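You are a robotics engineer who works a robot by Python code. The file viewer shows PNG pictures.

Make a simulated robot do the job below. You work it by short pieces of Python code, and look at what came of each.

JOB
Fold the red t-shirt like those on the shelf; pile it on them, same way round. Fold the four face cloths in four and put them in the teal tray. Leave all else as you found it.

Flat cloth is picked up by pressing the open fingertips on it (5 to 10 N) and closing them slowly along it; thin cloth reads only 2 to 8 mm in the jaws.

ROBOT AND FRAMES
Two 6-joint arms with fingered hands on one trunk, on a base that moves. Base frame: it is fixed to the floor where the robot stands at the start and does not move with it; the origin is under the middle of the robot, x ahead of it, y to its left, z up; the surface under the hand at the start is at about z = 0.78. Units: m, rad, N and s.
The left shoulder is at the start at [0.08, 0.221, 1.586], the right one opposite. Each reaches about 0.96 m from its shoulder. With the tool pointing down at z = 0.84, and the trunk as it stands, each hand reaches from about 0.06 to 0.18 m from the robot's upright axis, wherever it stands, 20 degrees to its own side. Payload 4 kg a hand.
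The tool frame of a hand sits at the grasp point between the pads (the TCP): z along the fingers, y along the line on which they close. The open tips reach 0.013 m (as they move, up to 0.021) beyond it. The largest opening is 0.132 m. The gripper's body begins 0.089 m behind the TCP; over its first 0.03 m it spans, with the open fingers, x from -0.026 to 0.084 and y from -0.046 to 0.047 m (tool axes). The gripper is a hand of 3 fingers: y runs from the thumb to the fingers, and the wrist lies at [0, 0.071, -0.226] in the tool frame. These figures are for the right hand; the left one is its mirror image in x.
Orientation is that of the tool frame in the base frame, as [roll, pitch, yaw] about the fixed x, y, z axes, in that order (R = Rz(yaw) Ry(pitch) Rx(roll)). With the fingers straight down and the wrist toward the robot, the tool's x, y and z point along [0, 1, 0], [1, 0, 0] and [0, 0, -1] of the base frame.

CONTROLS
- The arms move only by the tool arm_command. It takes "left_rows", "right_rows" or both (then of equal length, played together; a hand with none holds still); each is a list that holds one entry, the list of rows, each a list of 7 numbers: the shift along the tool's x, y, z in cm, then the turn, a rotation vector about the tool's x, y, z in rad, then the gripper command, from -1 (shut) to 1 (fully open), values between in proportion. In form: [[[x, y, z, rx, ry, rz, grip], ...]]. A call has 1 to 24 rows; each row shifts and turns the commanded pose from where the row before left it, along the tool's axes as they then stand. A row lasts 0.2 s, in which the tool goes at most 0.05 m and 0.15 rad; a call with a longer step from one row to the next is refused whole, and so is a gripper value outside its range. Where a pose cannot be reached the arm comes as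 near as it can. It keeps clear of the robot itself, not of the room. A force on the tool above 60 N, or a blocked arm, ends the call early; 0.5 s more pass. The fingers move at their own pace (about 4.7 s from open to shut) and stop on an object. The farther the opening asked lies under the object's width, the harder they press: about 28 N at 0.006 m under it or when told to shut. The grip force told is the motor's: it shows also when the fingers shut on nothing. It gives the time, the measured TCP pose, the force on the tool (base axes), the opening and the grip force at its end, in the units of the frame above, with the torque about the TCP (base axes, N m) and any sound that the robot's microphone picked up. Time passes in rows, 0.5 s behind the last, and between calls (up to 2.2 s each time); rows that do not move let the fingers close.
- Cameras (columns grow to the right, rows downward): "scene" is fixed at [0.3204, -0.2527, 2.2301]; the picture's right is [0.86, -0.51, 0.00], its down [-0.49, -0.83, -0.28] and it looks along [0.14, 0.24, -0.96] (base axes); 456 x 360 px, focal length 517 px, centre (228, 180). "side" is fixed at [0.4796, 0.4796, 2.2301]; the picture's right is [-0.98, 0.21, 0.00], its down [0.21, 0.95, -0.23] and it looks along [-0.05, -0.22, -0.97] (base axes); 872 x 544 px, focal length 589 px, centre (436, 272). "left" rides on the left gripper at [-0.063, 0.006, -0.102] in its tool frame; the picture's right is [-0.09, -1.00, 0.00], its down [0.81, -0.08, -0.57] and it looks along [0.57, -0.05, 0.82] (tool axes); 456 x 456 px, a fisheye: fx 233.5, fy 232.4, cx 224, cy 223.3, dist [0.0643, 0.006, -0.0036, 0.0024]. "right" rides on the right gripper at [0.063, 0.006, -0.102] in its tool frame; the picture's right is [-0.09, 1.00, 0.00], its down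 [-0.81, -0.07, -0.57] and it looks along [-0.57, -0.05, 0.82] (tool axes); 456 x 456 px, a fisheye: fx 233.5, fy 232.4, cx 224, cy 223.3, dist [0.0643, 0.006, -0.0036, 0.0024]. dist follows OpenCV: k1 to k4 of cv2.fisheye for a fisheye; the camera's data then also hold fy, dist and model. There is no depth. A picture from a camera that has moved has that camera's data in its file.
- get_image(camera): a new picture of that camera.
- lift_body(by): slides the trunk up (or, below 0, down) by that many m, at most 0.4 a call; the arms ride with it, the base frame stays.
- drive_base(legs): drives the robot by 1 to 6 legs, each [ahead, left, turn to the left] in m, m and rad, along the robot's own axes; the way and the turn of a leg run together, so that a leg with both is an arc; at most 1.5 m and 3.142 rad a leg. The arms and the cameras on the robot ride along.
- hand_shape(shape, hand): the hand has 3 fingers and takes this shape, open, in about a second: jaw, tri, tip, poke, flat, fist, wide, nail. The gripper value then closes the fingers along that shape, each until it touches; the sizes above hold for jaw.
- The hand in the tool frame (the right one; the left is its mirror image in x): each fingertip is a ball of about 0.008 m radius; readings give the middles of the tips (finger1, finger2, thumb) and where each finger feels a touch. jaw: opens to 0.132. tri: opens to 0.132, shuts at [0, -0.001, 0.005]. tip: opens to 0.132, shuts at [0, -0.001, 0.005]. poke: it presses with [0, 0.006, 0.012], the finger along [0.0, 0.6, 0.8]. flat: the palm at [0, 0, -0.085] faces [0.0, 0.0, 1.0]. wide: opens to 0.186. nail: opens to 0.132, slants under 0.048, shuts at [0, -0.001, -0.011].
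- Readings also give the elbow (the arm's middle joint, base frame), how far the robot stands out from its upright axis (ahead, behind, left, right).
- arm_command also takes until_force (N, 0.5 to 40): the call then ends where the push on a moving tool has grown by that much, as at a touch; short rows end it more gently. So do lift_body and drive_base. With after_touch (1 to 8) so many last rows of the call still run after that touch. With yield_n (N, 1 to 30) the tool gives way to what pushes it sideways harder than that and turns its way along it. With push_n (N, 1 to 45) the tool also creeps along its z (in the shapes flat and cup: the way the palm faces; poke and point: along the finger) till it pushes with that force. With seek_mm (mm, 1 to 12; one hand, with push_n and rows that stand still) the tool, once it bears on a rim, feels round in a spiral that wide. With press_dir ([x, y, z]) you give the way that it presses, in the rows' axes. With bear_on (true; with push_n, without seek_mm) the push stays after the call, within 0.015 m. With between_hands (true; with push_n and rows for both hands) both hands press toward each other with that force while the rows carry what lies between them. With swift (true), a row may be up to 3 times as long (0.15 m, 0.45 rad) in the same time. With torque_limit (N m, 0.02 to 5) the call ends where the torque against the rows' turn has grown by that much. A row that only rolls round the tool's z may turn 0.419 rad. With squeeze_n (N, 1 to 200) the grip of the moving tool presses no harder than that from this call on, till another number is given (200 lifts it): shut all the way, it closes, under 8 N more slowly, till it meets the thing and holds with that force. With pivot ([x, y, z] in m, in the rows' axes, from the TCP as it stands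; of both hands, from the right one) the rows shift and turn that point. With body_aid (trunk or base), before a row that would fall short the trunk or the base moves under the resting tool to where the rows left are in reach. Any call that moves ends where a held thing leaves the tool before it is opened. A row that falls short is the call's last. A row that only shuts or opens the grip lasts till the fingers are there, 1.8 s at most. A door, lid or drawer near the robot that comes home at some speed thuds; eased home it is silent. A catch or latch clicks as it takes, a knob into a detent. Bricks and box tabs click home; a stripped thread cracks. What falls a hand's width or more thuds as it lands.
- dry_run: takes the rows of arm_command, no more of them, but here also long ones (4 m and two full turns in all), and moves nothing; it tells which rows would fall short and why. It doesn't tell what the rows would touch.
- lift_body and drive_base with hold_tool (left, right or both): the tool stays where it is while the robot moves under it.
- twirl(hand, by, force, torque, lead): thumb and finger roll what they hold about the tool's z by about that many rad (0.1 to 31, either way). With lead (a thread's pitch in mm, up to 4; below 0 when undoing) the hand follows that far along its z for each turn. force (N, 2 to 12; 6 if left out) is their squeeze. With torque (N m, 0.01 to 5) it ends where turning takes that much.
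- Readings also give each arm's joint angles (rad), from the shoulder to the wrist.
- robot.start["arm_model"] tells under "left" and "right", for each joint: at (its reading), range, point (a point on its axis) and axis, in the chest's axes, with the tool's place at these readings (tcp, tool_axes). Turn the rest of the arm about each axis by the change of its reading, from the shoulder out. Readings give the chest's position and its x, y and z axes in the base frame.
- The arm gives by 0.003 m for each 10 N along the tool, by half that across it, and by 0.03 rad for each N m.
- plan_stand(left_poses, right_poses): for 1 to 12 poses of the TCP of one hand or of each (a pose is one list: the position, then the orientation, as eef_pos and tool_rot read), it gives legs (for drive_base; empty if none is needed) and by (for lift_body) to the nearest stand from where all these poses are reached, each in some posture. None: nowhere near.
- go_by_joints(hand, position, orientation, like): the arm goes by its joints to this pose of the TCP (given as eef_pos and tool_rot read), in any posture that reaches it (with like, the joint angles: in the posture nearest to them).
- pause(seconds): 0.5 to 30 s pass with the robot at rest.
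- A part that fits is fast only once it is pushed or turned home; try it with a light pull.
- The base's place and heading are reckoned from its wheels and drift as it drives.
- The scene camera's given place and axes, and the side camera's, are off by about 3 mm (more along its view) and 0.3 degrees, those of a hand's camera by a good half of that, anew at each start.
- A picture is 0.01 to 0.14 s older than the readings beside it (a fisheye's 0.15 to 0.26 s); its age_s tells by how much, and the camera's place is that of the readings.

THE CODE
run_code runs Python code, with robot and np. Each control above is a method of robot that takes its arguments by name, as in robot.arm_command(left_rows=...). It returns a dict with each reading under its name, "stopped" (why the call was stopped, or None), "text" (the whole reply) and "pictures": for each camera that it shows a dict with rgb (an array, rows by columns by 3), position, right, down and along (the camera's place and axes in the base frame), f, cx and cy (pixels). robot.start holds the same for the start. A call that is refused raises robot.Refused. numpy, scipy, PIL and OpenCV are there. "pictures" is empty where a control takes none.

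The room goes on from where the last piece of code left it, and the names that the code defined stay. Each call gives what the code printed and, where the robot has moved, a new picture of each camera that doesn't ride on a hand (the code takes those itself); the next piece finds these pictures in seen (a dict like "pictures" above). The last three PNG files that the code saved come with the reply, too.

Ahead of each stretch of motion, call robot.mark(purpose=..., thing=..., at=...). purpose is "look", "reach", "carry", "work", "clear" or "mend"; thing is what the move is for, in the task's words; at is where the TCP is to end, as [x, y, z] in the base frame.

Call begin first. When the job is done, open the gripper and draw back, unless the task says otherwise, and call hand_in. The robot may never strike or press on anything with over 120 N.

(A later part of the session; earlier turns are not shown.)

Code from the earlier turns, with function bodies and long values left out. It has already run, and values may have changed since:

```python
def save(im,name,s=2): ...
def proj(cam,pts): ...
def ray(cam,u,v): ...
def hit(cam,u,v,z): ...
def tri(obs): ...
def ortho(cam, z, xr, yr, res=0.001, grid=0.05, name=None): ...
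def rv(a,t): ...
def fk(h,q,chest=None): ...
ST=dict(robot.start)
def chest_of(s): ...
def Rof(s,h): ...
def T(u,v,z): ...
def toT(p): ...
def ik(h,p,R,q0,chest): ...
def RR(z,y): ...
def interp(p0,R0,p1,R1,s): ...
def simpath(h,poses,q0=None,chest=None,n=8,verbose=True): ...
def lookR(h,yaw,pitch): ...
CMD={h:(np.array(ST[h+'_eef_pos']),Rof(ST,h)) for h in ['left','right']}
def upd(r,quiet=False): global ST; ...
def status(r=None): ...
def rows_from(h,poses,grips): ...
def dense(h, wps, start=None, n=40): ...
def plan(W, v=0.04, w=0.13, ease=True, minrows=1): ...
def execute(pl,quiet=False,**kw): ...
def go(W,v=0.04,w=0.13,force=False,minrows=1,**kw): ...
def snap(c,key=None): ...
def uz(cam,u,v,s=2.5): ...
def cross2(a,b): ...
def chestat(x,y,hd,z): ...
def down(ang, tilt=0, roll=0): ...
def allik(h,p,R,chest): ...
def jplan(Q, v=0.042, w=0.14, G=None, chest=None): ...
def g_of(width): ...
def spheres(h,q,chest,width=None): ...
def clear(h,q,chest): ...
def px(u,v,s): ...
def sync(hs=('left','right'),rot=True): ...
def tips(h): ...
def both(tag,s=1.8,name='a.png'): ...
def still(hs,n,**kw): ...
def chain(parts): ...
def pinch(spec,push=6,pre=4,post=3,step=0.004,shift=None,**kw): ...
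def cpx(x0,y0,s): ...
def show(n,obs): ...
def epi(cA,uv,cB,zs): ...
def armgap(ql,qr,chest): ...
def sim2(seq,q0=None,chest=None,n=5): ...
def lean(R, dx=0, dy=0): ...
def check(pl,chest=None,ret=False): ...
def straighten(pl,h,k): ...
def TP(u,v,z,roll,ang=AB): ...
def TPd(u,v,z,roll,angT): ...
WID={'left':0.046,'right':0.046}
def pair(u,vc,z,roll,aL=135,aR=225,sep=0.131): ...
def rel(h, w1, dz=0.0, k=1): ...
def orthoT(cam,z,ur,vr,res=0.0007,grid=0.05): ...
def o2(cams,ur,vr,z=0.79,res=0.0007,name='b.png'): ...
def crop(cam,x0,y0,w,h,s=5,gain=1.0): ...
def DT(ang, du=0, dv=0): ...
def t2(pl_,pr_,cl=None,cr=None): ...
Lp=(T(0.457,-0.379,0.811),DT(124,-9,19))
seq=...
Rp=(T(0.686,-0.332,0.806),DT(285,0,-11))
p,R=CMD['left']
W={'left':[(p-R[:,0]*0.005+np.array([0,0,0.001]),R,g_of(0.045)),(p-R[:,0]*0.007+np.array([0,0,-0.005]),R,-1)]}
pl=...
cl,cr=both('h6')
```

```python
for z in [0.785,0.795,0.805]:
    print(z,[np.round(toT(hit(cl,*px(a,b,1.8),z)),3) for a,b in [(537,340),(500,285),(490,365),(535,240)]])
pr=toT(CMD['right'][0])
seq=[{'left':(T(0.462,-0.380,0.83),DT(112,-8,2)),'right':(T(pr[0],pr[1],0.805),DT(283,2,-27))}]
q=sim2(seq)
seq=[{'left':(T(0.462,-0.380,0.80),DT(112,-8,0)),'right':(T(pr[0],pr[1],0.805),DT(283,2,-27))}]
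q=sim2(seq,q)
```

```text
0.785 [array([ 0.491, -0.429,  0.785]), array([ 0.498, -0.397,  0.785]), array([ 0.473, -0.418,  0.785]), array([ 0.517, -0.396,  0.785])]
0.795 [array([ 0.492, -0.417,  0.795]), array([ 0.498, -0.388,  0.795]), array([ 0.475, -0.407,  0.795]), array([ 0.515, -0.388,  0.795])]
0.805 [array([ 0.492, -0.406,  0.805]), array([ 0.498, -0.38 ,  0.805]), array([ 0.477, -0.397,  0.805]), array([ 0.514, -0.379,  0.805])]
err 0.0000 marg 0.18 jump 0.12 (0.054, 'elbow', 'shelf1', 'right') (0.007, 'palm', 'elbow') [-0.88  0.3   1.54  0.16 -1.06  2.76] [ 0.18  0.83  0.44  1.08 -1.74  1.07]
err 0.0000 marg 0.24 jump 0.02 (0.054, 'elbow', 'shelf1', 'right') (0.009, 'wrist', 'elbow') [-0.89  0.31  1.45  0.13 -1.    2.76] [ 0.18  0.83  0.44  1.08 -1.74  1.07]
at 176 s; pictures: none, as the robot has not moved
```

```python
ch=chest_of(ST); qL0=np.array(ST['left_joint angles']); qR0=np.array(ST['right_joint angles'])
Ls=[];Rs=[]
for a in [80,90,100,110]:
  for du in [-35,-25,-15]:
    for dv in [-10,-5,0,5]:
      R=DT(a,du,dv); q,e,m=ik('left',T(0.48,-0.40,0.797),R,qL0,ch)
      if e<0.001 and m>0.05 and clear('left',q,ch)[0]>0.01: Ls.append(((a,du,dv),q,m,R[2,1]))
for a in [283]:
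  for du in [-8,0]:
    for dv in [-20,-28,-35]:
      q,e,m=ik('right',T(pr[0],pr[1],0.805),DT(a,du,dv),qR0,ch)
      if e<0.001 and m>0.05 and clear('right',q,ch)[0]>0.015: Rs.append(((a,du,dv),q,m))
res=[]
for l in Ls:
  for r in Rs:
    g=armgap(l[1],r[1],ch); res.append((round(g[0],3),l[0],round(float(l[2]),2),round(float(l[3]),2),r[0],round(float(r[2]),2)))
res=[r for r in res if r[0]>0.015 and abs(r[3])<0.1]
res.sort(key=lambda r:np.hypot(*r[1][1:])+0.5*np.hypot(*r[4][1:]))
for r in res[:25]: print(r)
```

```text
(0.019, (80, -25, 5), 0.97, -0.0, (283, 0, -28), 0.26)
(0.025, (90, -25, 5), 0.8, -0.08, (283, 0, -28), 0.26)
(0.017, (80, -25, 5), 0.97, -0.0, (283, -8, -35), 0.23)
(0.021, (90, -25, 5), 0.8, -0.08, (283, -8, -35), 0.23)
(0.018, (90, -35, 5), 0.78, -0.07, (283, 0, -20), 0.26)
(0.028, (90, -35, 0), 0.67, 0.0, (283, 0, -28), 0.26)
(0.037, (80, -35, 5), 0.91, 0.03, (283, 0, -28), 0.26)
(0.044, (90, -35, 5), 0.78, -0.07, (283, 0, -28), 0.26)
(0.022, (100, -35, -5), 0.31, -0.03, (283, 0, -28), 0.26)
(0.018, (90, -35, 0), 0.67, 0.0, (283, -8, -35), 0.23)
(0.029, (80, -35, 5), 0.91, 0.03, (283, -8, -35), 0.23)
(0.035, (90, -35, 5), 0.78, -0.07, (283, -8, -35), 0.23)
at 176 s; pictures: none, as the robot has not moved
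```

```python
p,R=CMD['left']
W={'left':[(p+[0,0,0.018],R,g_of(0.02)),(T(0.478,-0.398,0.828),DT(92,-27,5),g_of(0.05))],
   'right':[(T(pr[0],pr[1],0.802),DT(284,0,-20),-1),(T(pr[0],pr[1],0.805),DT(283,0,-28),-1)]}
WID['left']=0.05
robot.mark(purpose='mend',thing='red t-shirt',at=[float(x) for x in W['left'][-1][0]])
go(W,v=0.02,w=0.1,minrows=8)
cl,cr=both('h7')
o2([cl],(0.40,0.60),(-0.46,-0.28),z=0.797,res=0.0003)
```

```text
check left 10 rows err 0.0000 marg 0.15 jump 0.08 (0.094, 'palm', 'table') [-0.93  0.25  1.54  0.2  -0.9   2.27] max row 1.1 cm 0.099
check right 10 rows err 0.0000 marg 0.26 jump 0.09 (0.066, 'elbow', 'shelf1') [ 0.18  0.78  0.51  1.1  -1.75  1.07] max row 0.5 cm 0.099
  arm gap (0.011, 'wrist', 'elbow')
t=179.5 stopped=None chest z 1.341
  left [ 0.4119 -0.463   0.8261] T [ 0.477 -0.396  0.826] dcmd [-1.2  2.  -1.9] drot 0.006 F [-0.7, -2.1, -2.0] w 0.0497 gf 0.0 (0.105, 'palm', 'table')
  right [ 0.6263 -0.4109  0.8043] T [ 0.681 -0.313  0.804] dcmd [-0.7 -0.  -0.7] drot 0.005 F [1.3, -0.8, 1.6] w 0.0086 gf 27.6 (0.074, 'elbow', 'shelf1')
at 179 s; pictures: scene, side, a.png, b.png
```

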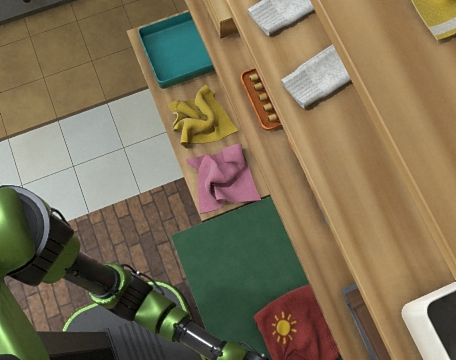

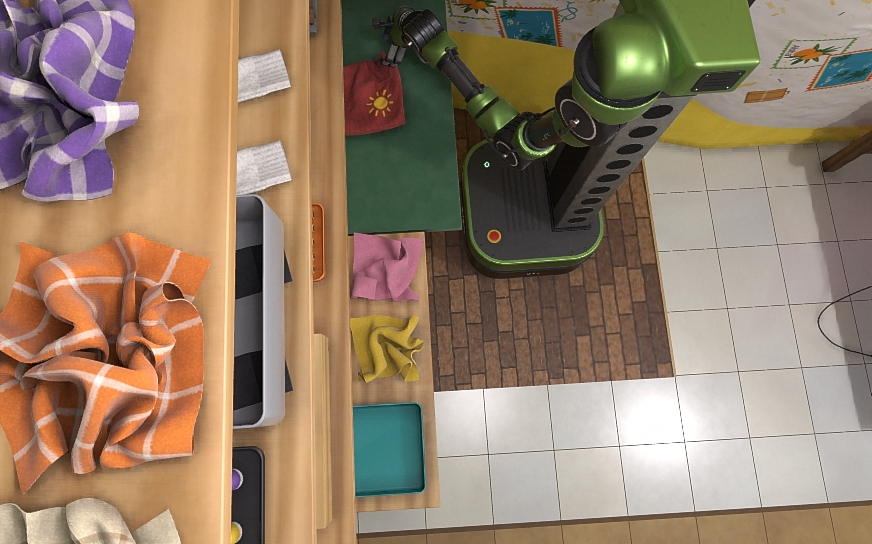

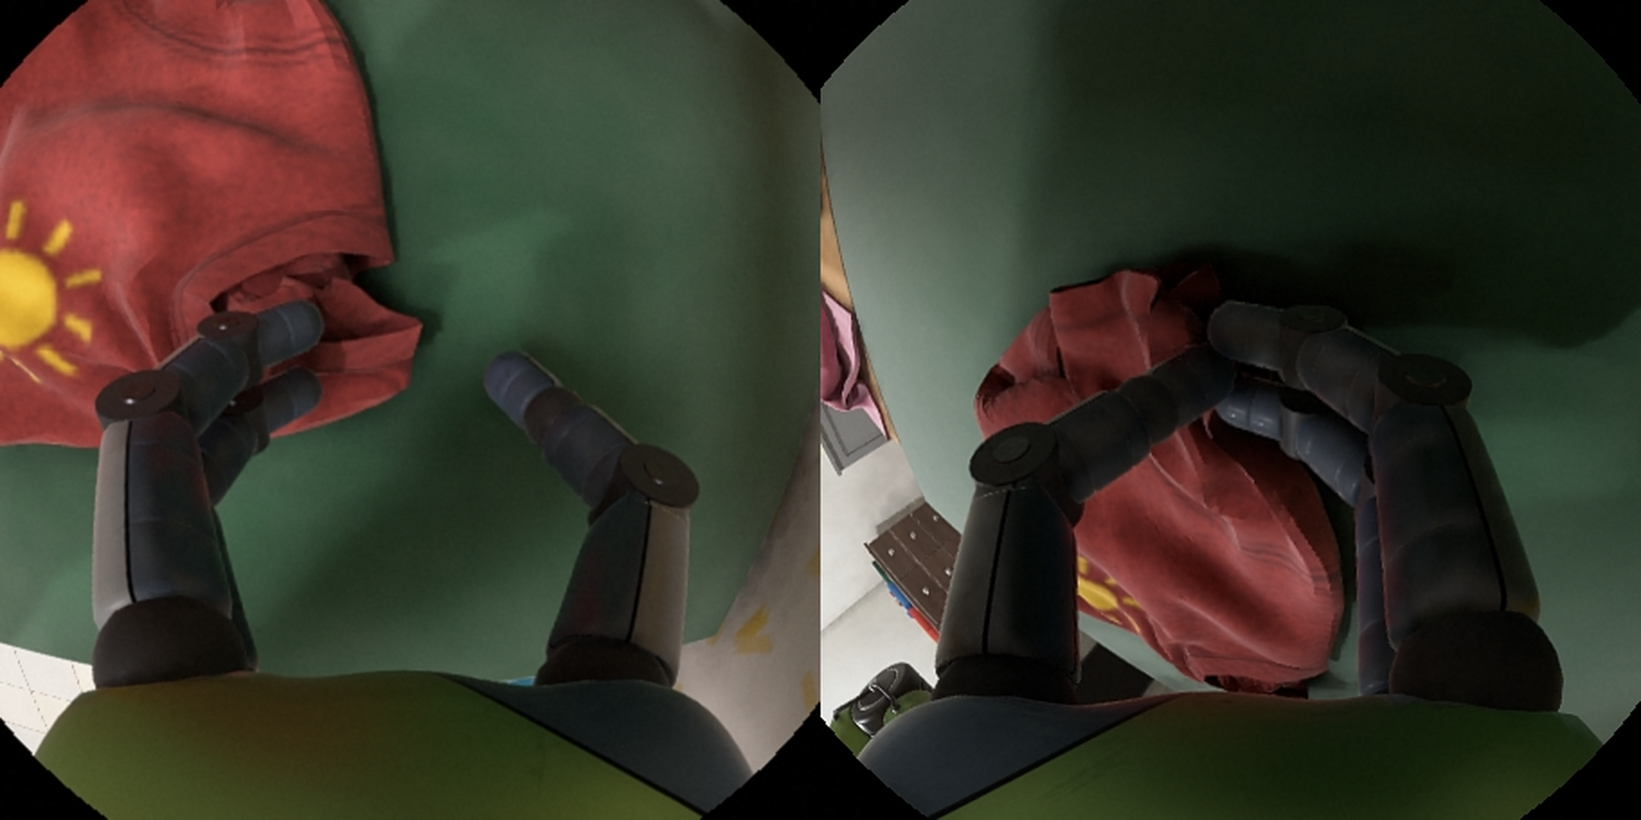

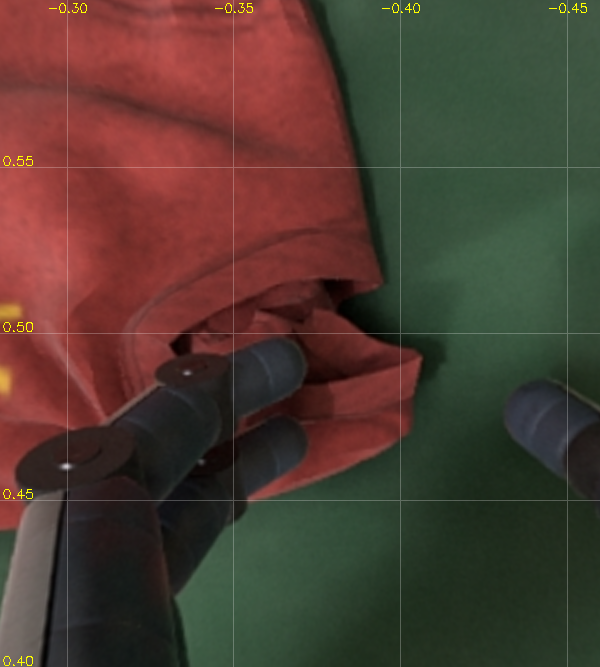

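```python
W={'left':[(T(0.480,-0.396,0.804),DT(90,-30,-2),g_of(0.05))]}
go(W,v=0.012,w=0.05)
print(np.round([toT(p) for p in tips('left')],3))
cl,cr=both('h8')
```

```text
check left 4 rows err 0.0000 marg 0.66 jump 0.06 (0.079, 'palm', 'table') [-0.98  0.28  1.43  0.03 -0.89  2.34] max row 0.8 cm 0.046
  arm gap (0.0, 'wrist', 'elbow')
t=180.8 stopped=None chest z 1.341
  left [ 0.4139 -0.462   0.8037] T [ 0.478 -0.395  0.804] dcmd [-1.5  1.3 -0.3] drot 0.013 F [0.1, -2.1, 2.8] w 0.05 gf 0.1 (0.08, 'palm', 'table')
  right [ 0.6261 -0.4107  0.8042] T [ 0.68  -0.312  0.804] dcmd [-0.9  0.2 -0.8] drot 0.005 F [1.0, -0.8, 1.9] w 0.0086 gf 28.0 (0.074, 'elbow', 'shelf1')
[[ 0.491 -0.362  0.806]
 [ 0.47  -0.361  0.795]
 [ 0.481 -0.429  0.799]]
at 181 s; pictures: scene, side, a.png
```

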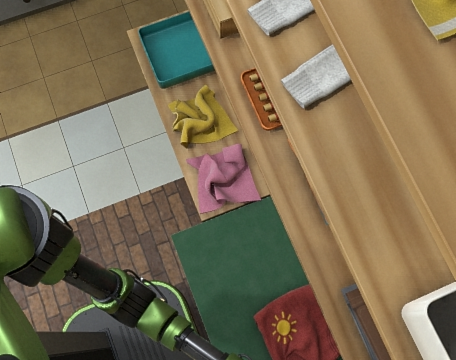

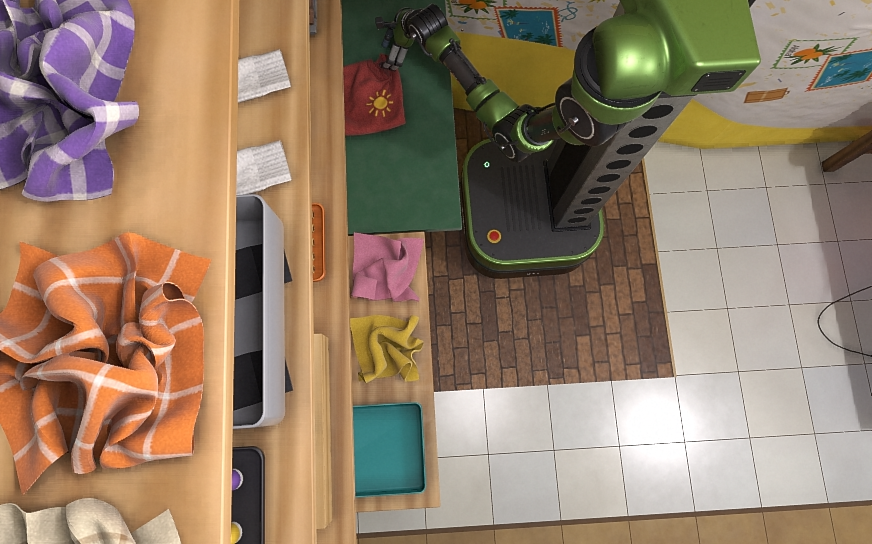

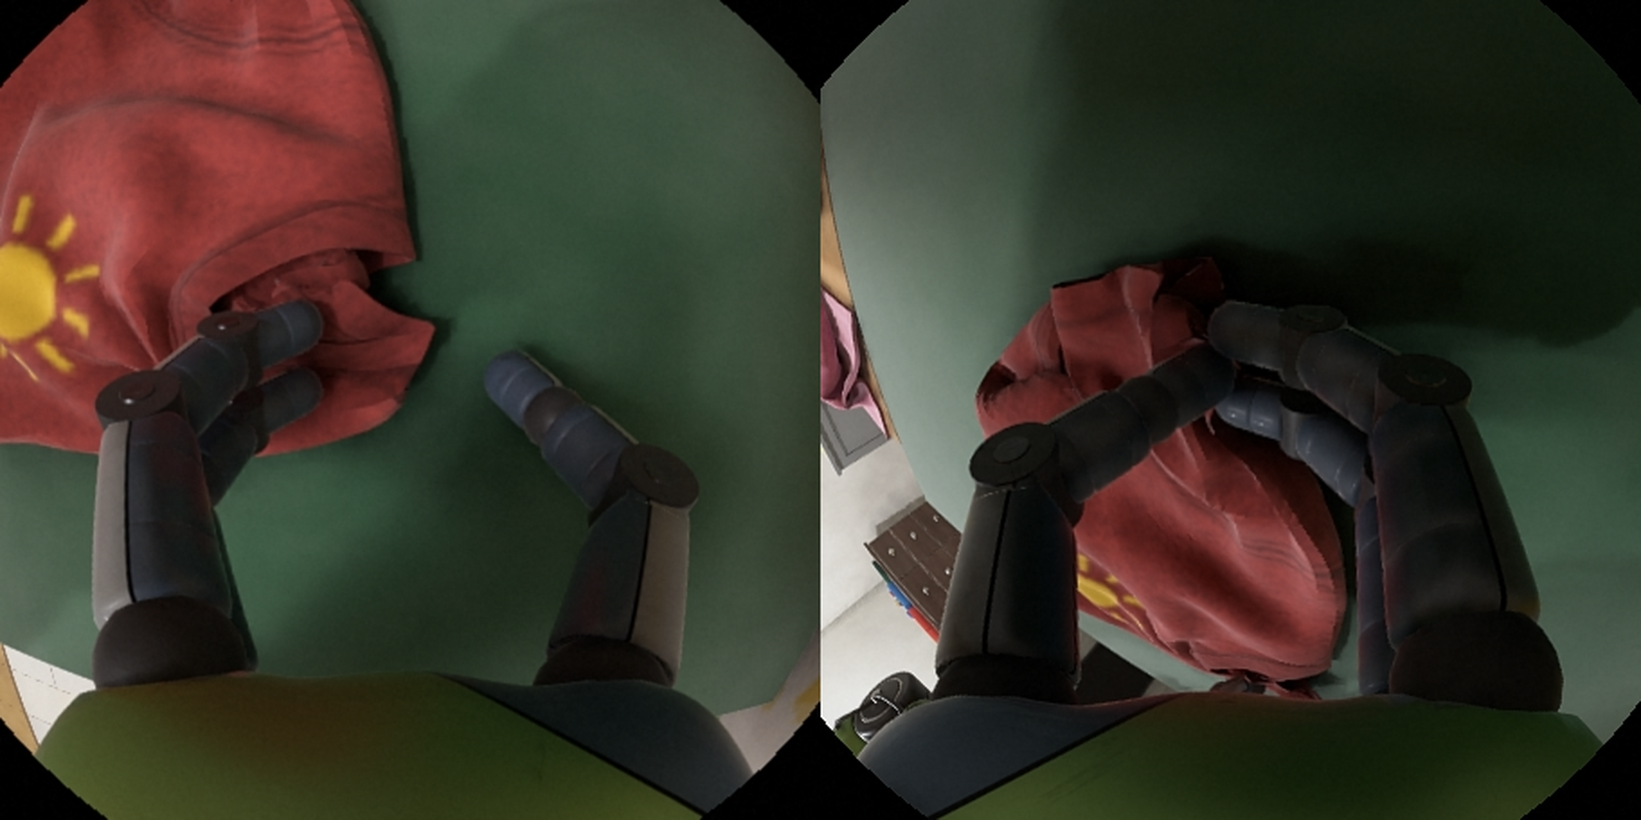

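```python
pd=[float(x) for x in CMD['left'][1].T@np.array([0,0,-1.0])]
pinch({'left':1},push=7,pre=2,press_dir=pd)
cl,cr=both('h9')
```

```text
t=184.8 stopped=None chest z 1.341
  left [ 0.417  -0.4394  0.801 ] T [ 0.478 -0.372  0.801] dcmd [0. 0. 0.] drot 0.010 F [-1.0, -2.3, 3.5] w 0.0 gf 27.8 (0.078, 'palm', 'table')
  right [ 0.6259 -0.4099  0.8044] T [ 0.68  -0.312  0.804] dcmd [-1.1  1.  -0.6] drot 0.005 F [1.3, -0.5, 1.7] w 0.0086 gf 27.9 (0.074, 'elbow', 'shelf1')
left [[-0.0121, -0.001, 0.0031], [0.0116, 0.005, 0.0022], [0.0, 0.0011, -0.0003]]
at 185 s; pictures: scene, side, a.png
```

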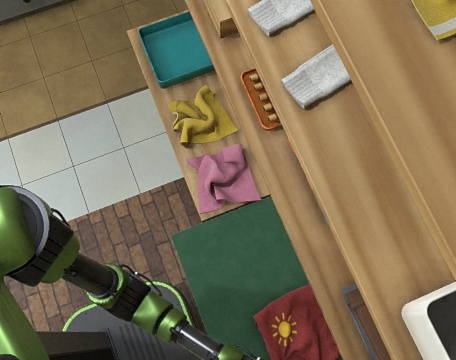

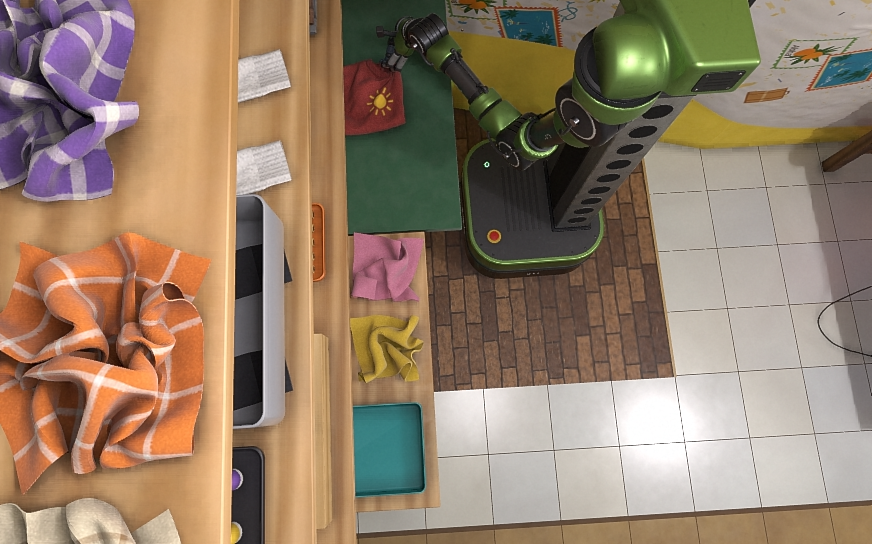

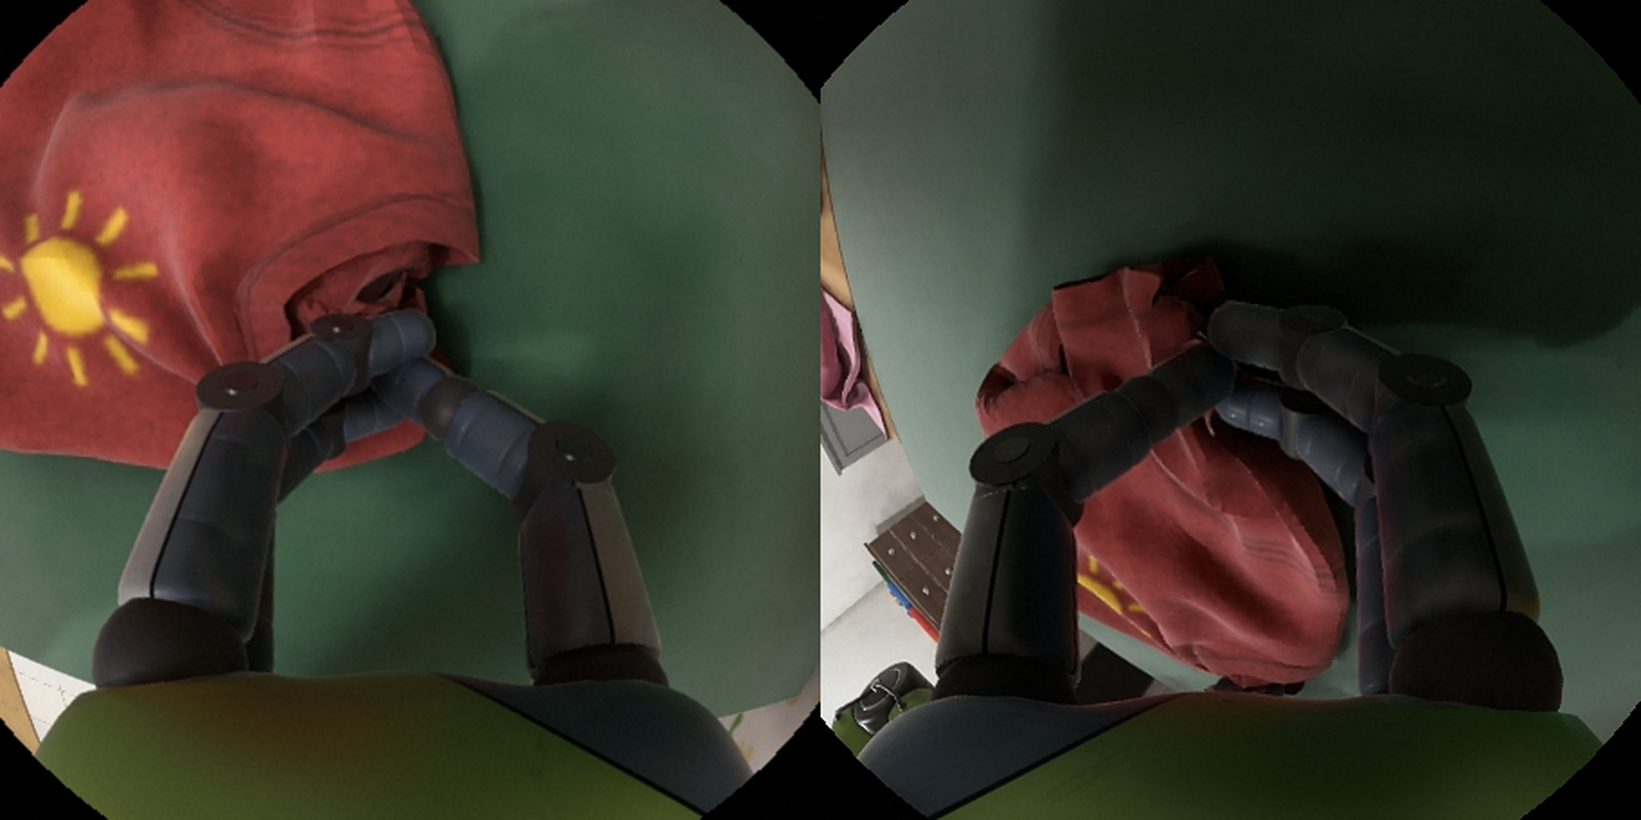

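```python
W={'left':[(T(0.468,-0.355,0.845),DT(92,-28,4),-1)],'right':[(T(0.685,-0.30,0.835),DT(282,-4,-28),-1)]}
go(W,v=0.015,w=0.05)
print(ST['left_fingertips'])
cl,cr=both('h10')
```

```text
check left 5 rows err 0.0000 marg 0.70 jump 0.06 (0.082, 'palm', 'table') [-0.9   0.15  1.72  0.19 -0.99  2.26] max row 1.2 cm 0.029
check right 5 rows err 0.0000 marg 0.23 jump 0.09 (0.071, 'elbow', 'shelf1') [ 0.17  0.67  0.82  1.14 -1.78  1.2 ] max row 0.8 cm 0.016
  arm gap (0.01, 'palm', 'elbow')
t=186.5 stopped=None chest z 1.341
  left [ 0.4099 -0.4199  0.8429] T [ 0.468 -0.354  0.843] dcmd [ 0.2  1.1 -2.1] drot 0.009 F [-0.7, -2.2, -2.2] w 0.0 gf 13.4 (0.121, 'palm', 'table')
  right [ 0.631  -0.3982  0.8345] T [ 0.683 -0.299  0.834] dcmd [-1.4  0.9 -0.5] drot 0.005 F [1.1, -0.6, 1.3] w 0.0076 gf 28.0 (0.078, 'wrist', 'shelf1')
[[-0.0121, -0.001, 0.0031], [0.013, 0.0038, 0.0022], [0.0004, 0.0015, 0.0012]]
at 187 s; pictures: scene, side, a.png
```

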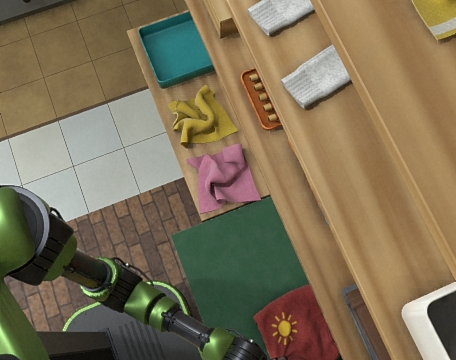

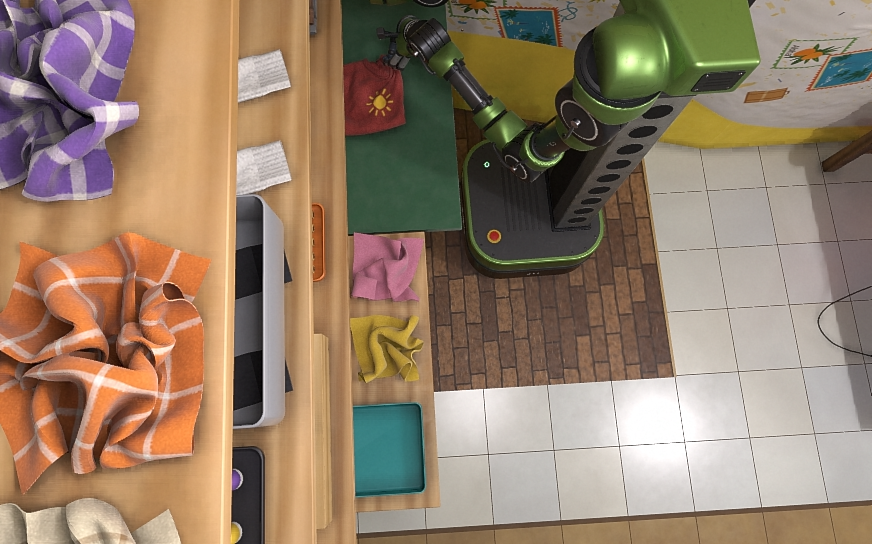

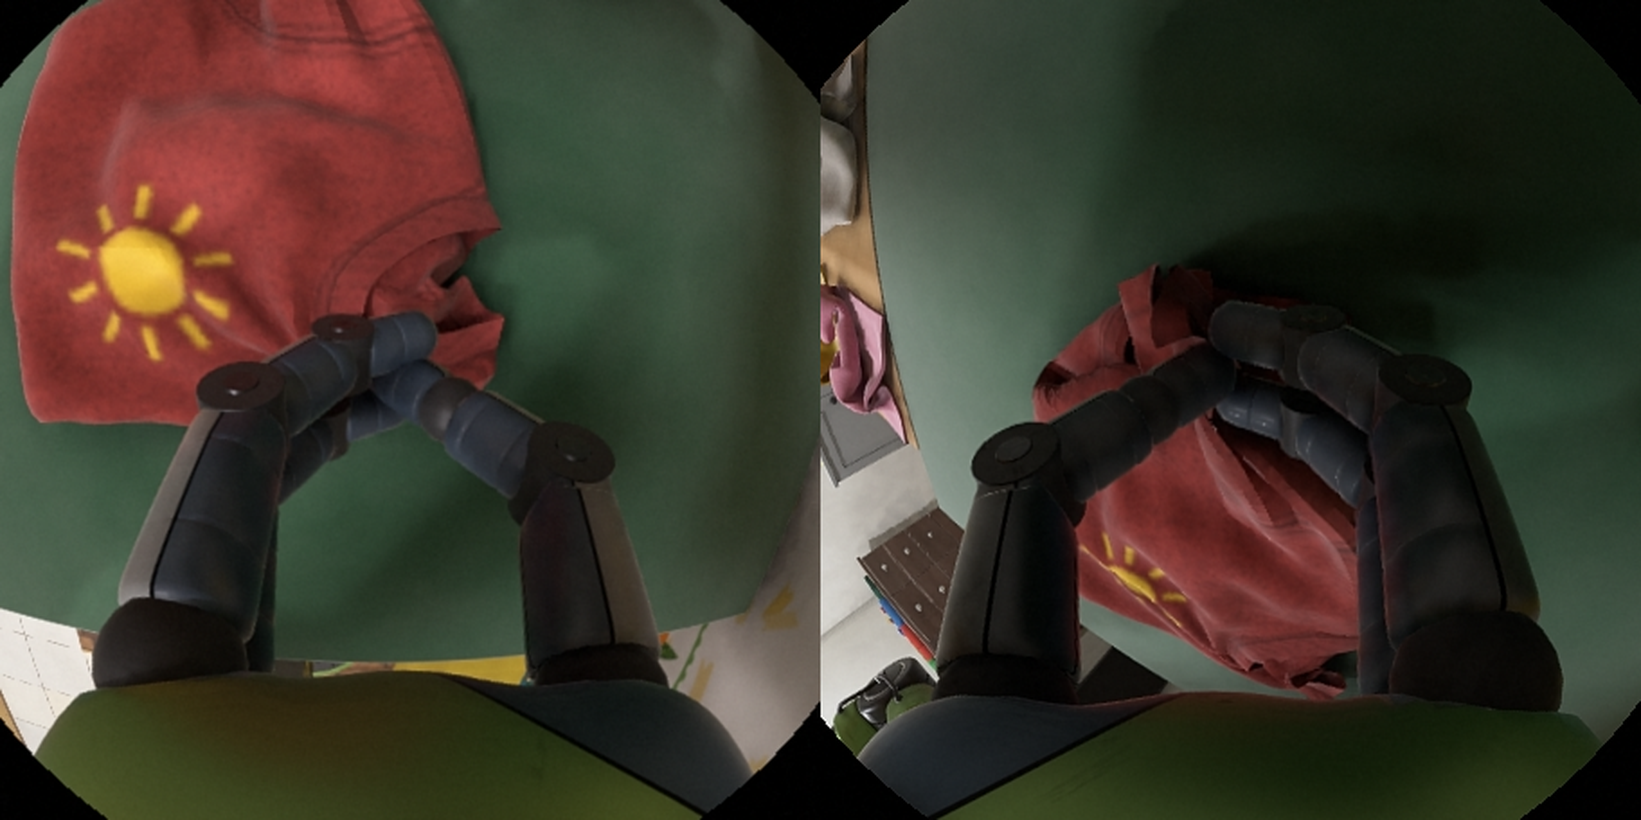

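```python
for z in [0.785,0.795,0.805]:
    print(z,[np.round(toT(hit(cl,*px(a,b,1.8),z)),3) for a,b in [(503,318),(492,383),(470,280),(499,228)]])
ch=chest_of(ST); qL0=np.array(ST['left_joint angles']); qR0=np.array(ST['right_joint angles'])
Ls=[];Rs=[]
for a in [95,105,112]:
  for du in [-8,0]:
    for dv in [-5,0]:
      R=DT(a,du,dv); q,e,m=ik('left',T(0.478,-0.385,0.797),R,qL0,ch)
      if e<0.001 and m>0.05 and clear('left',q,ch)[0]>0.01: Ls.append(((a,du,dv),q,m,R[2,1]))
for v in [-0.31,-0.34]:
 for a in [270,283]:
  for du in [-10,0]:
    for dv in [-30,-40,-48]:
      q,e,m=ik('right',T(0.68,v,0.825),DT(a,du,dv),qR0,ch)
      if e<0.001 and m>0.05 and clear('right',q,ch)[0]>0.015: Rs.append(((v,a,du,dv),q,m))
res=[]
for l in Ls:
  for r in Rs:
    g=armgap(l[1],r[1],ch); res.append((round(g[0],3),l[0],round(float(l[2]),2),round(float(l[3]),2),r[0],round(float(r[2]),2)))
res.sort(key=lambda r:-r[0])
for r in res[:25]: print(r)
```

```text
0.785 [array([ 0.493, -0.404,  0.785]), array([ 0.464, -0.401,  0.785]), array([ 0.508, -0.387,  0.785]), array([ 0.533, -0.399,  0.785])]
0.795 [array([ 0.492, -0.4  ,  0.795]), array([ 0.465, -0.398,  0.795]), array([ 0.506, -0.385,  0.795]), array([ 0.53 , -0.396,  0.795])]
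0.805 [array([ 0.491, -0.396,  0.805]), array([ 0.465, -0.394,  0.805]), array([ 0.505, -0.382,  0.805]), array([ 0.527, -0.392,  0.805])]
(0.041, (105, -8, 0), 0.43, -0.04, (-0.34, 270, 0, -40), 0.26)
(0.04, (95, -8, 0), 0.63, -0.01, (-0.34, 270, 0, -40), 0.26)
(0.039, (112, -8, 0), 0.27, -0.05, (-0.34, 270, 0, -40), 0.26)
(0.038, (95, 0, 0), 0.63, 0.0, (-0.34, 270, 0, -40), 0.26)
(0.037, (105, 0, 0), 0.43, 0.0, (-0.34, 270, 0, -40), 0.26)
(0.036, (112, 0, 0), 0.28, 0.0, (-0.34, 270, 0, -40), 0.26)
(0.027, (95, -8, 0), 0.63, -0.01, (-0.34, 283, -10, -40), 0.14)
(0.027, (95, 0, 0), 0.63, 0.0, (-0.34, 283, -10, -40), 0.14)
(0.027, (105, -8, 0), 0.43, -0.04, (-0.34, 283, -10, -40), 0.14)
(0.027, (112, -8, 0), 0.27, -0.05, (-0.34, 283, -10, -40), 0.14)
(0.026, (105, 0, 0), 0.43, 0.0, (-0.34, 283, -10, -40), 0.14)
(0.025, (112, 0, 0), 0.28, 0.0, (-0.34, 283, -10, -40), 0.14)
(0.024, (95, 0, -5), 0.59, 0.09, (-0.34, 270, 0, -40), 0.26)
(0.023, (95, 0, 0), 0.63, 0.0, (-0.34, 270, -10, -40), 0.24)
(0.022, (95, -8, -5), 0.58, 0.07, (-0.34, 270, 0, -40), 0.26)
(0.022, (95, -8, 0), 0.63, -0.01, (-0.31, 270, -10, -48), 0.23)
(0.022, (95, -8, 0), 0.63, -0.01, (-0.34, 283, 0, -30), 0.18)
(0.022, (95, 0, 0), 0.63, 0.0, (-0.31, 270, -10, -48), 0.23)
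(0.022, (105, -8, 0), 0.43, -0.04, (-0.31, 270, -10, -48), 0.23)
(0.022, (105, 0, -5), 0.39, 0.08, (-0.34, 270, 0, -40), 0.26)
(0.022, (112, -8, 0), 0.27, -0.05, (-0.31, 270, -10, -48), 0.23)
(0.021, (105, -8, -5), 0.38, 0.05, (-0.34, 270, 0, -40), 0.26)
(0.021, (105, 0, 0), 0.43, 0.0, (-0.31, 270, -10, -48), 0.23)
(0.021, (105, 0, 0), 0.43, 0.0, (-0.34, 270, -10, -40), 0.24)
(0.02, (105, -8, 0), 0.43, -0.04, (-0.34, 283, 0, -30), 0.18)
at 187 s; pictures: none, as the robot has not moved
```

```python
W={'left':[(T(0.473,-0.378,0.838),DT(100,-10,2),g_of(0.04)),(T(0.474,-0.385,0.825),DT(105,-2,-3),g_of(0.05)),(T(0.474,-0.386,0.803),DT(105,0,-4),g_of(0.05))],
   'right':[(T(0.68,-0.33,0.828),DT(273,0,-38),-1),(T(0.68,-0.34,0.825),DT(270,0,-40),-1),(T(0.68,-0.34,0.825),DT(270,0,-40),-1)]}
pl=chain([({h:W[h][:1] for h in W},dict(v=0.02,w=0.1,minrows=7)),({h:W[h][1:] for h in W},dict(v=0.012,w=0.08))])
if check(pl): execute(pl)
print(np.round([toT(p) for p in tips('left')],3))
cl,cr=both('h11')
```

```text
check left 13 rows err 0.0000 marg 0.38 jump 0.06 (0.074, 'wrist', 'shelf1') [-0.84  0.45  1.27  0.29 -1.15  2.61] max row 1.0 cm 0.067
check right 13 rows err 0.0000 marg 0.23 jump 0.07 (0.063, 'elbow', 'shelf1') [ 0.29  0.84  0.33  1.3  -1.75  1.12] max row 0.5 cm 0.045
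  arm gap (0.009, 'wrist', 'elbow')
t=189.9 stopped=None chest z 1.341
  left [ 0.4107 -0.4516  0.8016] T [ 0.474 -0.385  0.802] dcmd [-0.2  0.9 -1.4] drot 0.008 F [-0.4, -0.5, 1.2] w 0.0497 gf 0.1 (0.082, 'wrist', 'shelf1')
  right [ 0.6208 -0.4371  0.8239] T [ 0.679 -0.339  0.824] dcmd [-0.7  0.8 -1.1] drot 0.004 F [1.2, -0.1, 2.4] w 0.0076 gf 28.2 (0.075, 'elbow', 'shelf1')
[[ 0.477 -0.349  0.799]
 [ 0.454 -0.356  0.799]
 [ 0.482 -0.418  0.794]]
at 190 s; pictures: scene, side, a.png
```

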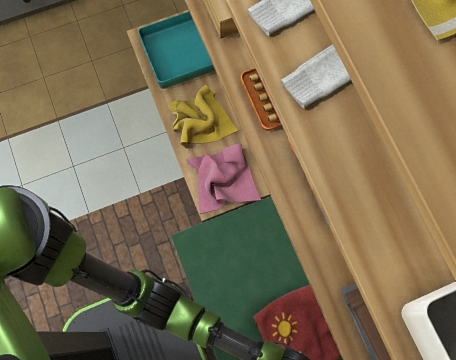

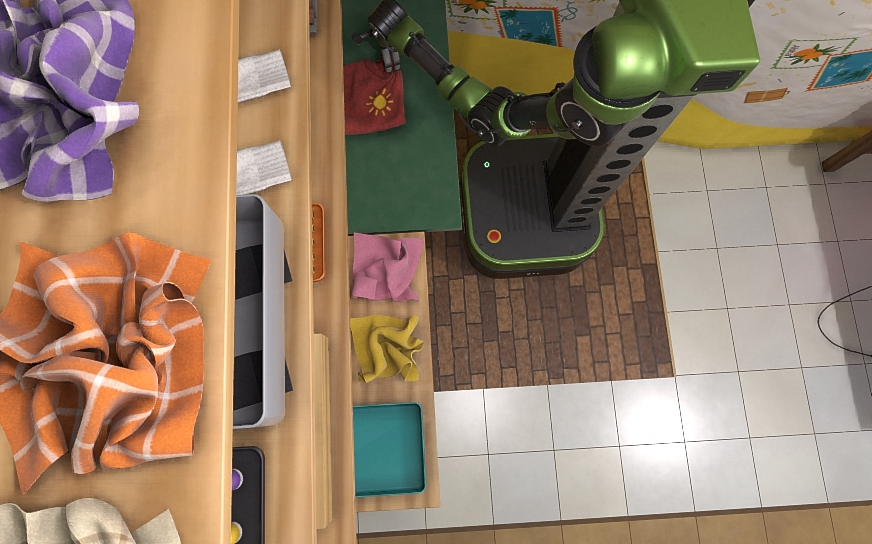

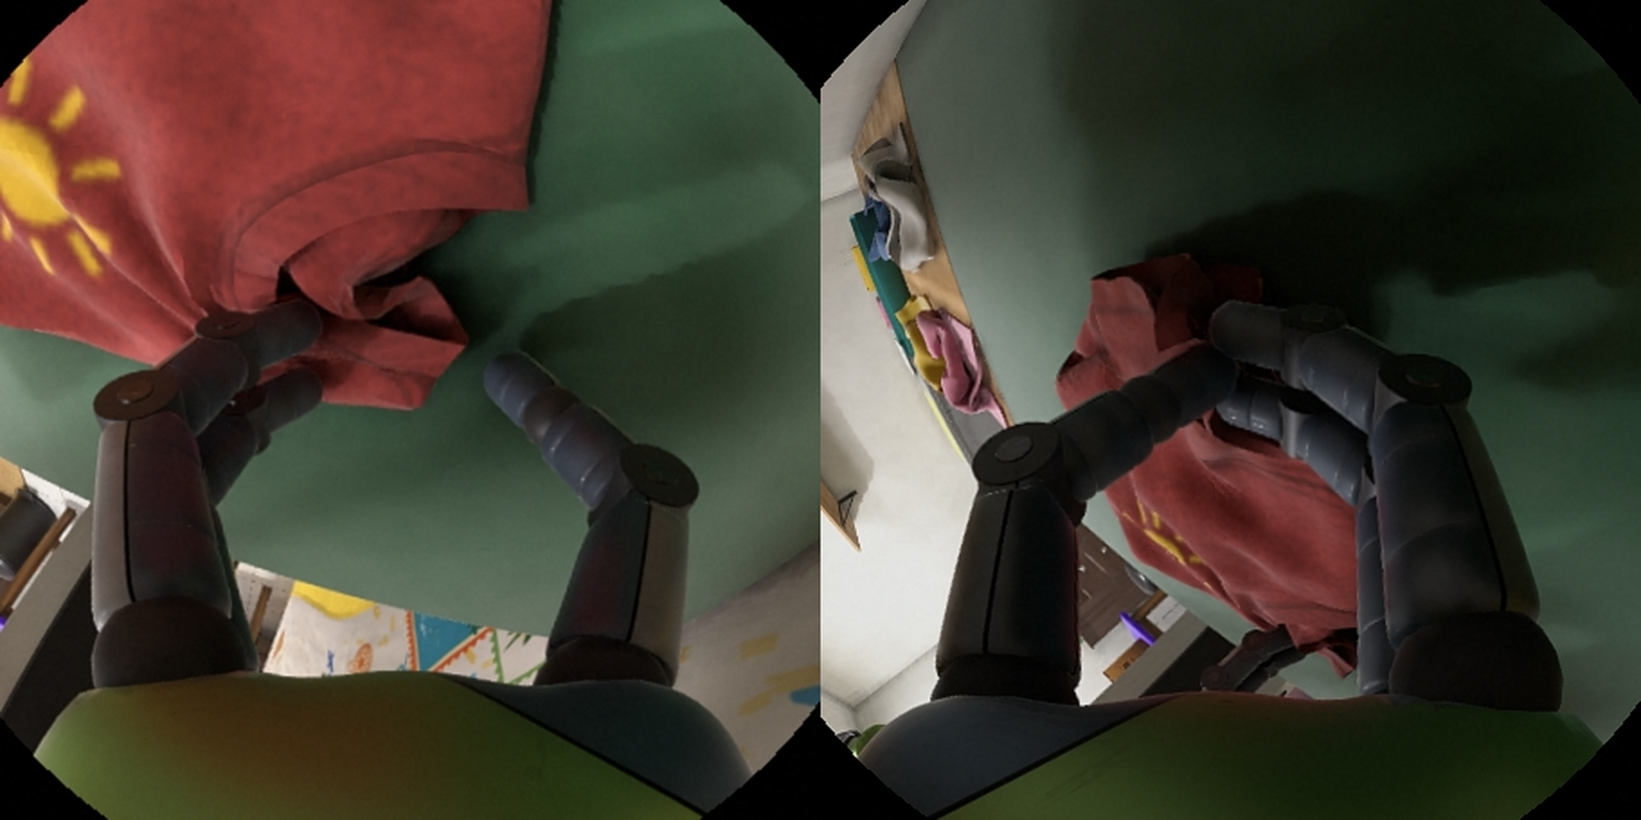

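```python
pinch({'left':0.2},push=9,pre=4)
cl,cr=both('h12')
```

```text
t=194.8 stopped=None chest z 1.341
  left [ 0.4102 -0.4459  0.7964] T [ 0.472 -0.38   0.796] dcmd [0. 0. 0.] drot 0.008 F [-2.1, 3.1, 9.2] w 0.0083 gf 27.9 (0.087, 'palm', 'table')
  right [ 0.6202 -0.4366  0.8246] T [ 0.679 -0.339  0.825] dcmd [-1.3  1.3 -0.4] drot 0.002 F [1.6, -0.5, 2.3] w 0.0076 gf 27.6 (0.074, 'elbow', 'shelf1')
left [[-0.011, 0.0087, 0.0016], [0.0123, 0.0069, 0.0027], [-0.0003, -0.0029, -0.0004]]
at 195 s; pictures: scene, side, a.png
```

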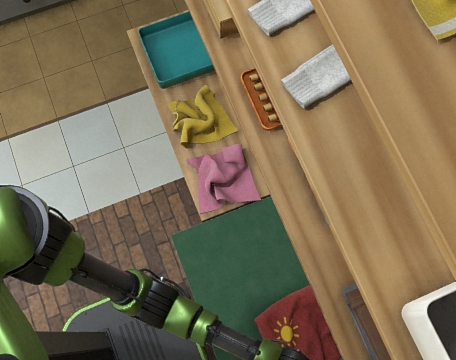

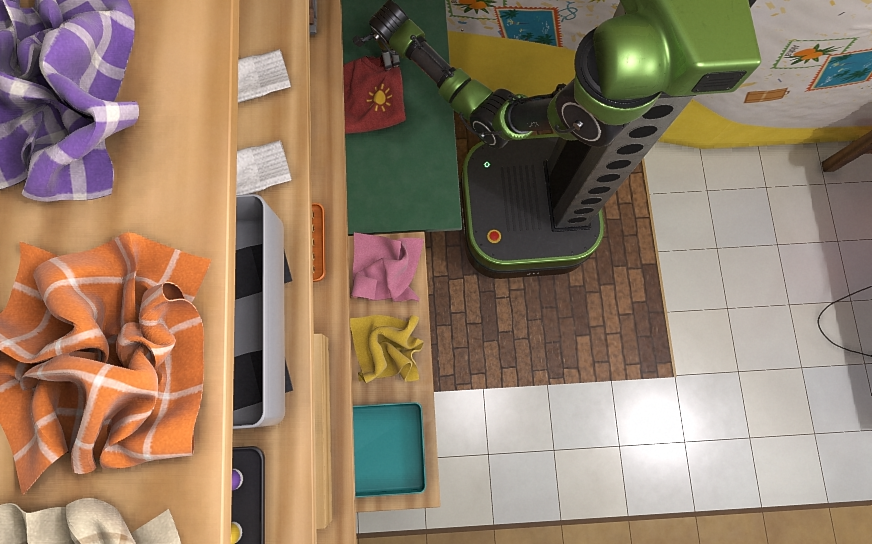

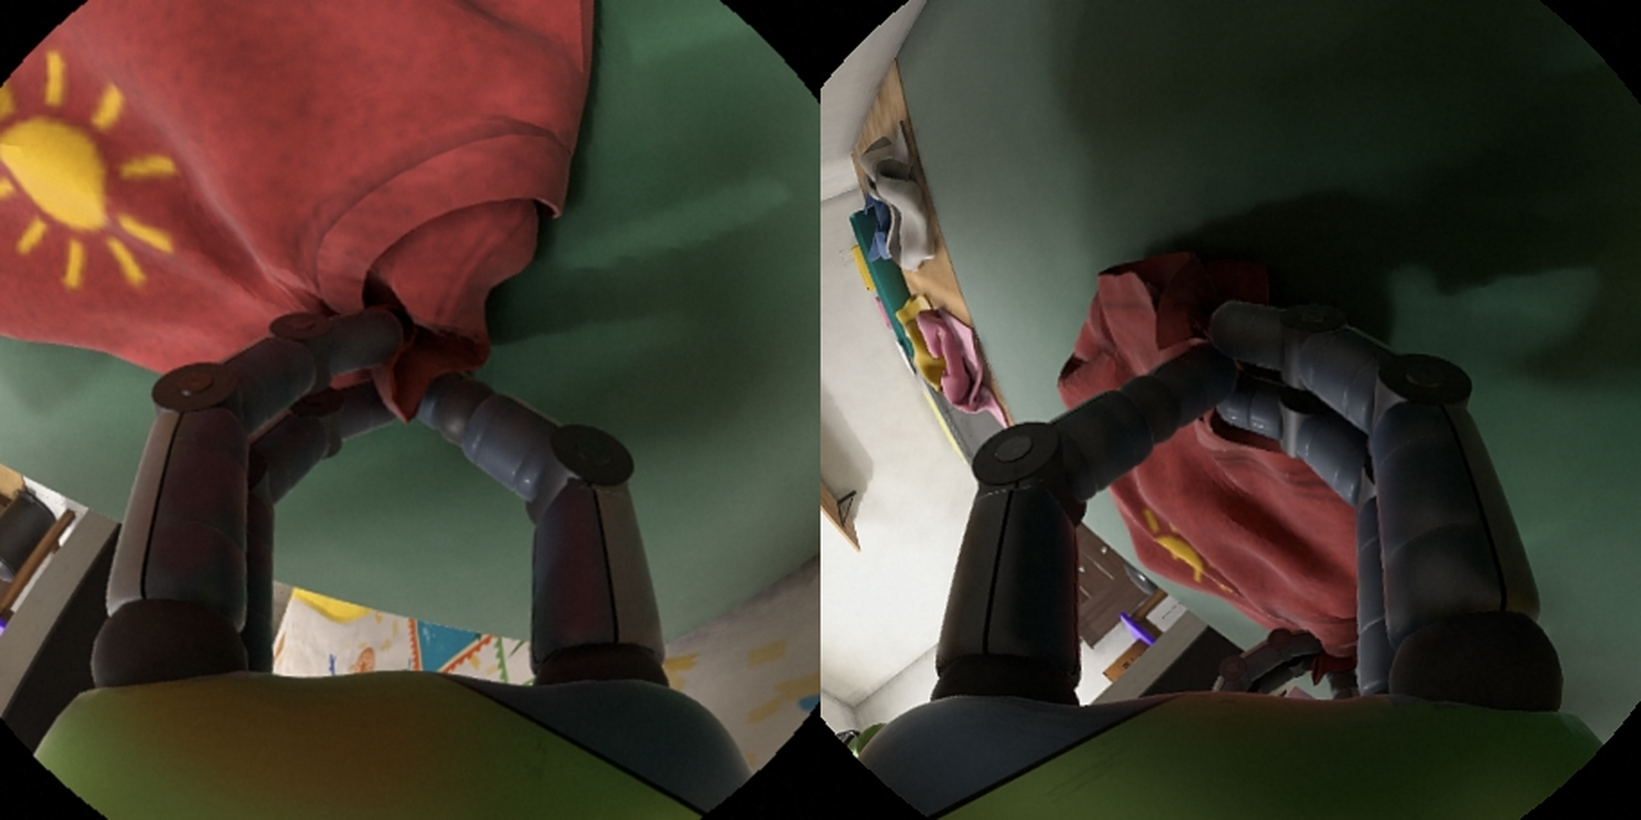

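```python
WID['left']=0.01
W={'left':[(T(0.465,-0.355,0.85),DT(105,-6,6),-1),(T(0.455,-0.29,0.895),DT(105,-10,10),-1),(T(0.45,-0.21,0.915),DT(105,-12,10),-1)],
   'right':[(T(0.685,-0.315,0.845),DT(270,-3,-38),-1),(T(0.70,-0.27,0.87),DT(270,-10,-36),-1),(T(0.715,-0.215,0.885),DT(270,-18,-32),-1)]}
robot.mark(purpose='mend',thing='red t-shirt',at=[float(x) for x in W['left'][-1][0]])
go(W,v=0.022,w=0.08)
cl,cr=both('h13')
```

```text
check left 12 rows err 0.0000 marg 0.40 jump 0.13 (0.084, 'wrist', 'shelf1') [-0.53 -0.01  2.15  0.54 -1.36  2.37] max row 2.0 cm 0.069
check right 12 rows err 0.0000 marg 0.25 jump 0.14 (0.05, 'wrist', 'shelf1') [ 0.05  0.55  1.1   1.27 -1.53  1.34] max row 1.4 cm 0.038
  arm gap (0.027, 'wrist', 'elbow')
t=198.6 stopped=None chest z 1.341
  left [ 0.4144 -0.2748  0.9121] T [ 0.451 -0.21   0.912] dcmd [ 0.9  0.1 -2.9] drot 0.006 F [-0.4, -1.2, -0.9] w 0.0068 gf 28.2 (0.101, 'wrist', 'shelf1')
  right [ 0.6732 -0.3186  0.8843] T [ 0.713 -0.214  0.884] dcmd [-1.6  0.9 -0.7] drot 0.004 F [1.7, 0.2, 0.9] w 0.0072 gf 27.7 (0.049, 'wrist', 'shelf1')
at 199 s; pictures: scene, side, a.png
```

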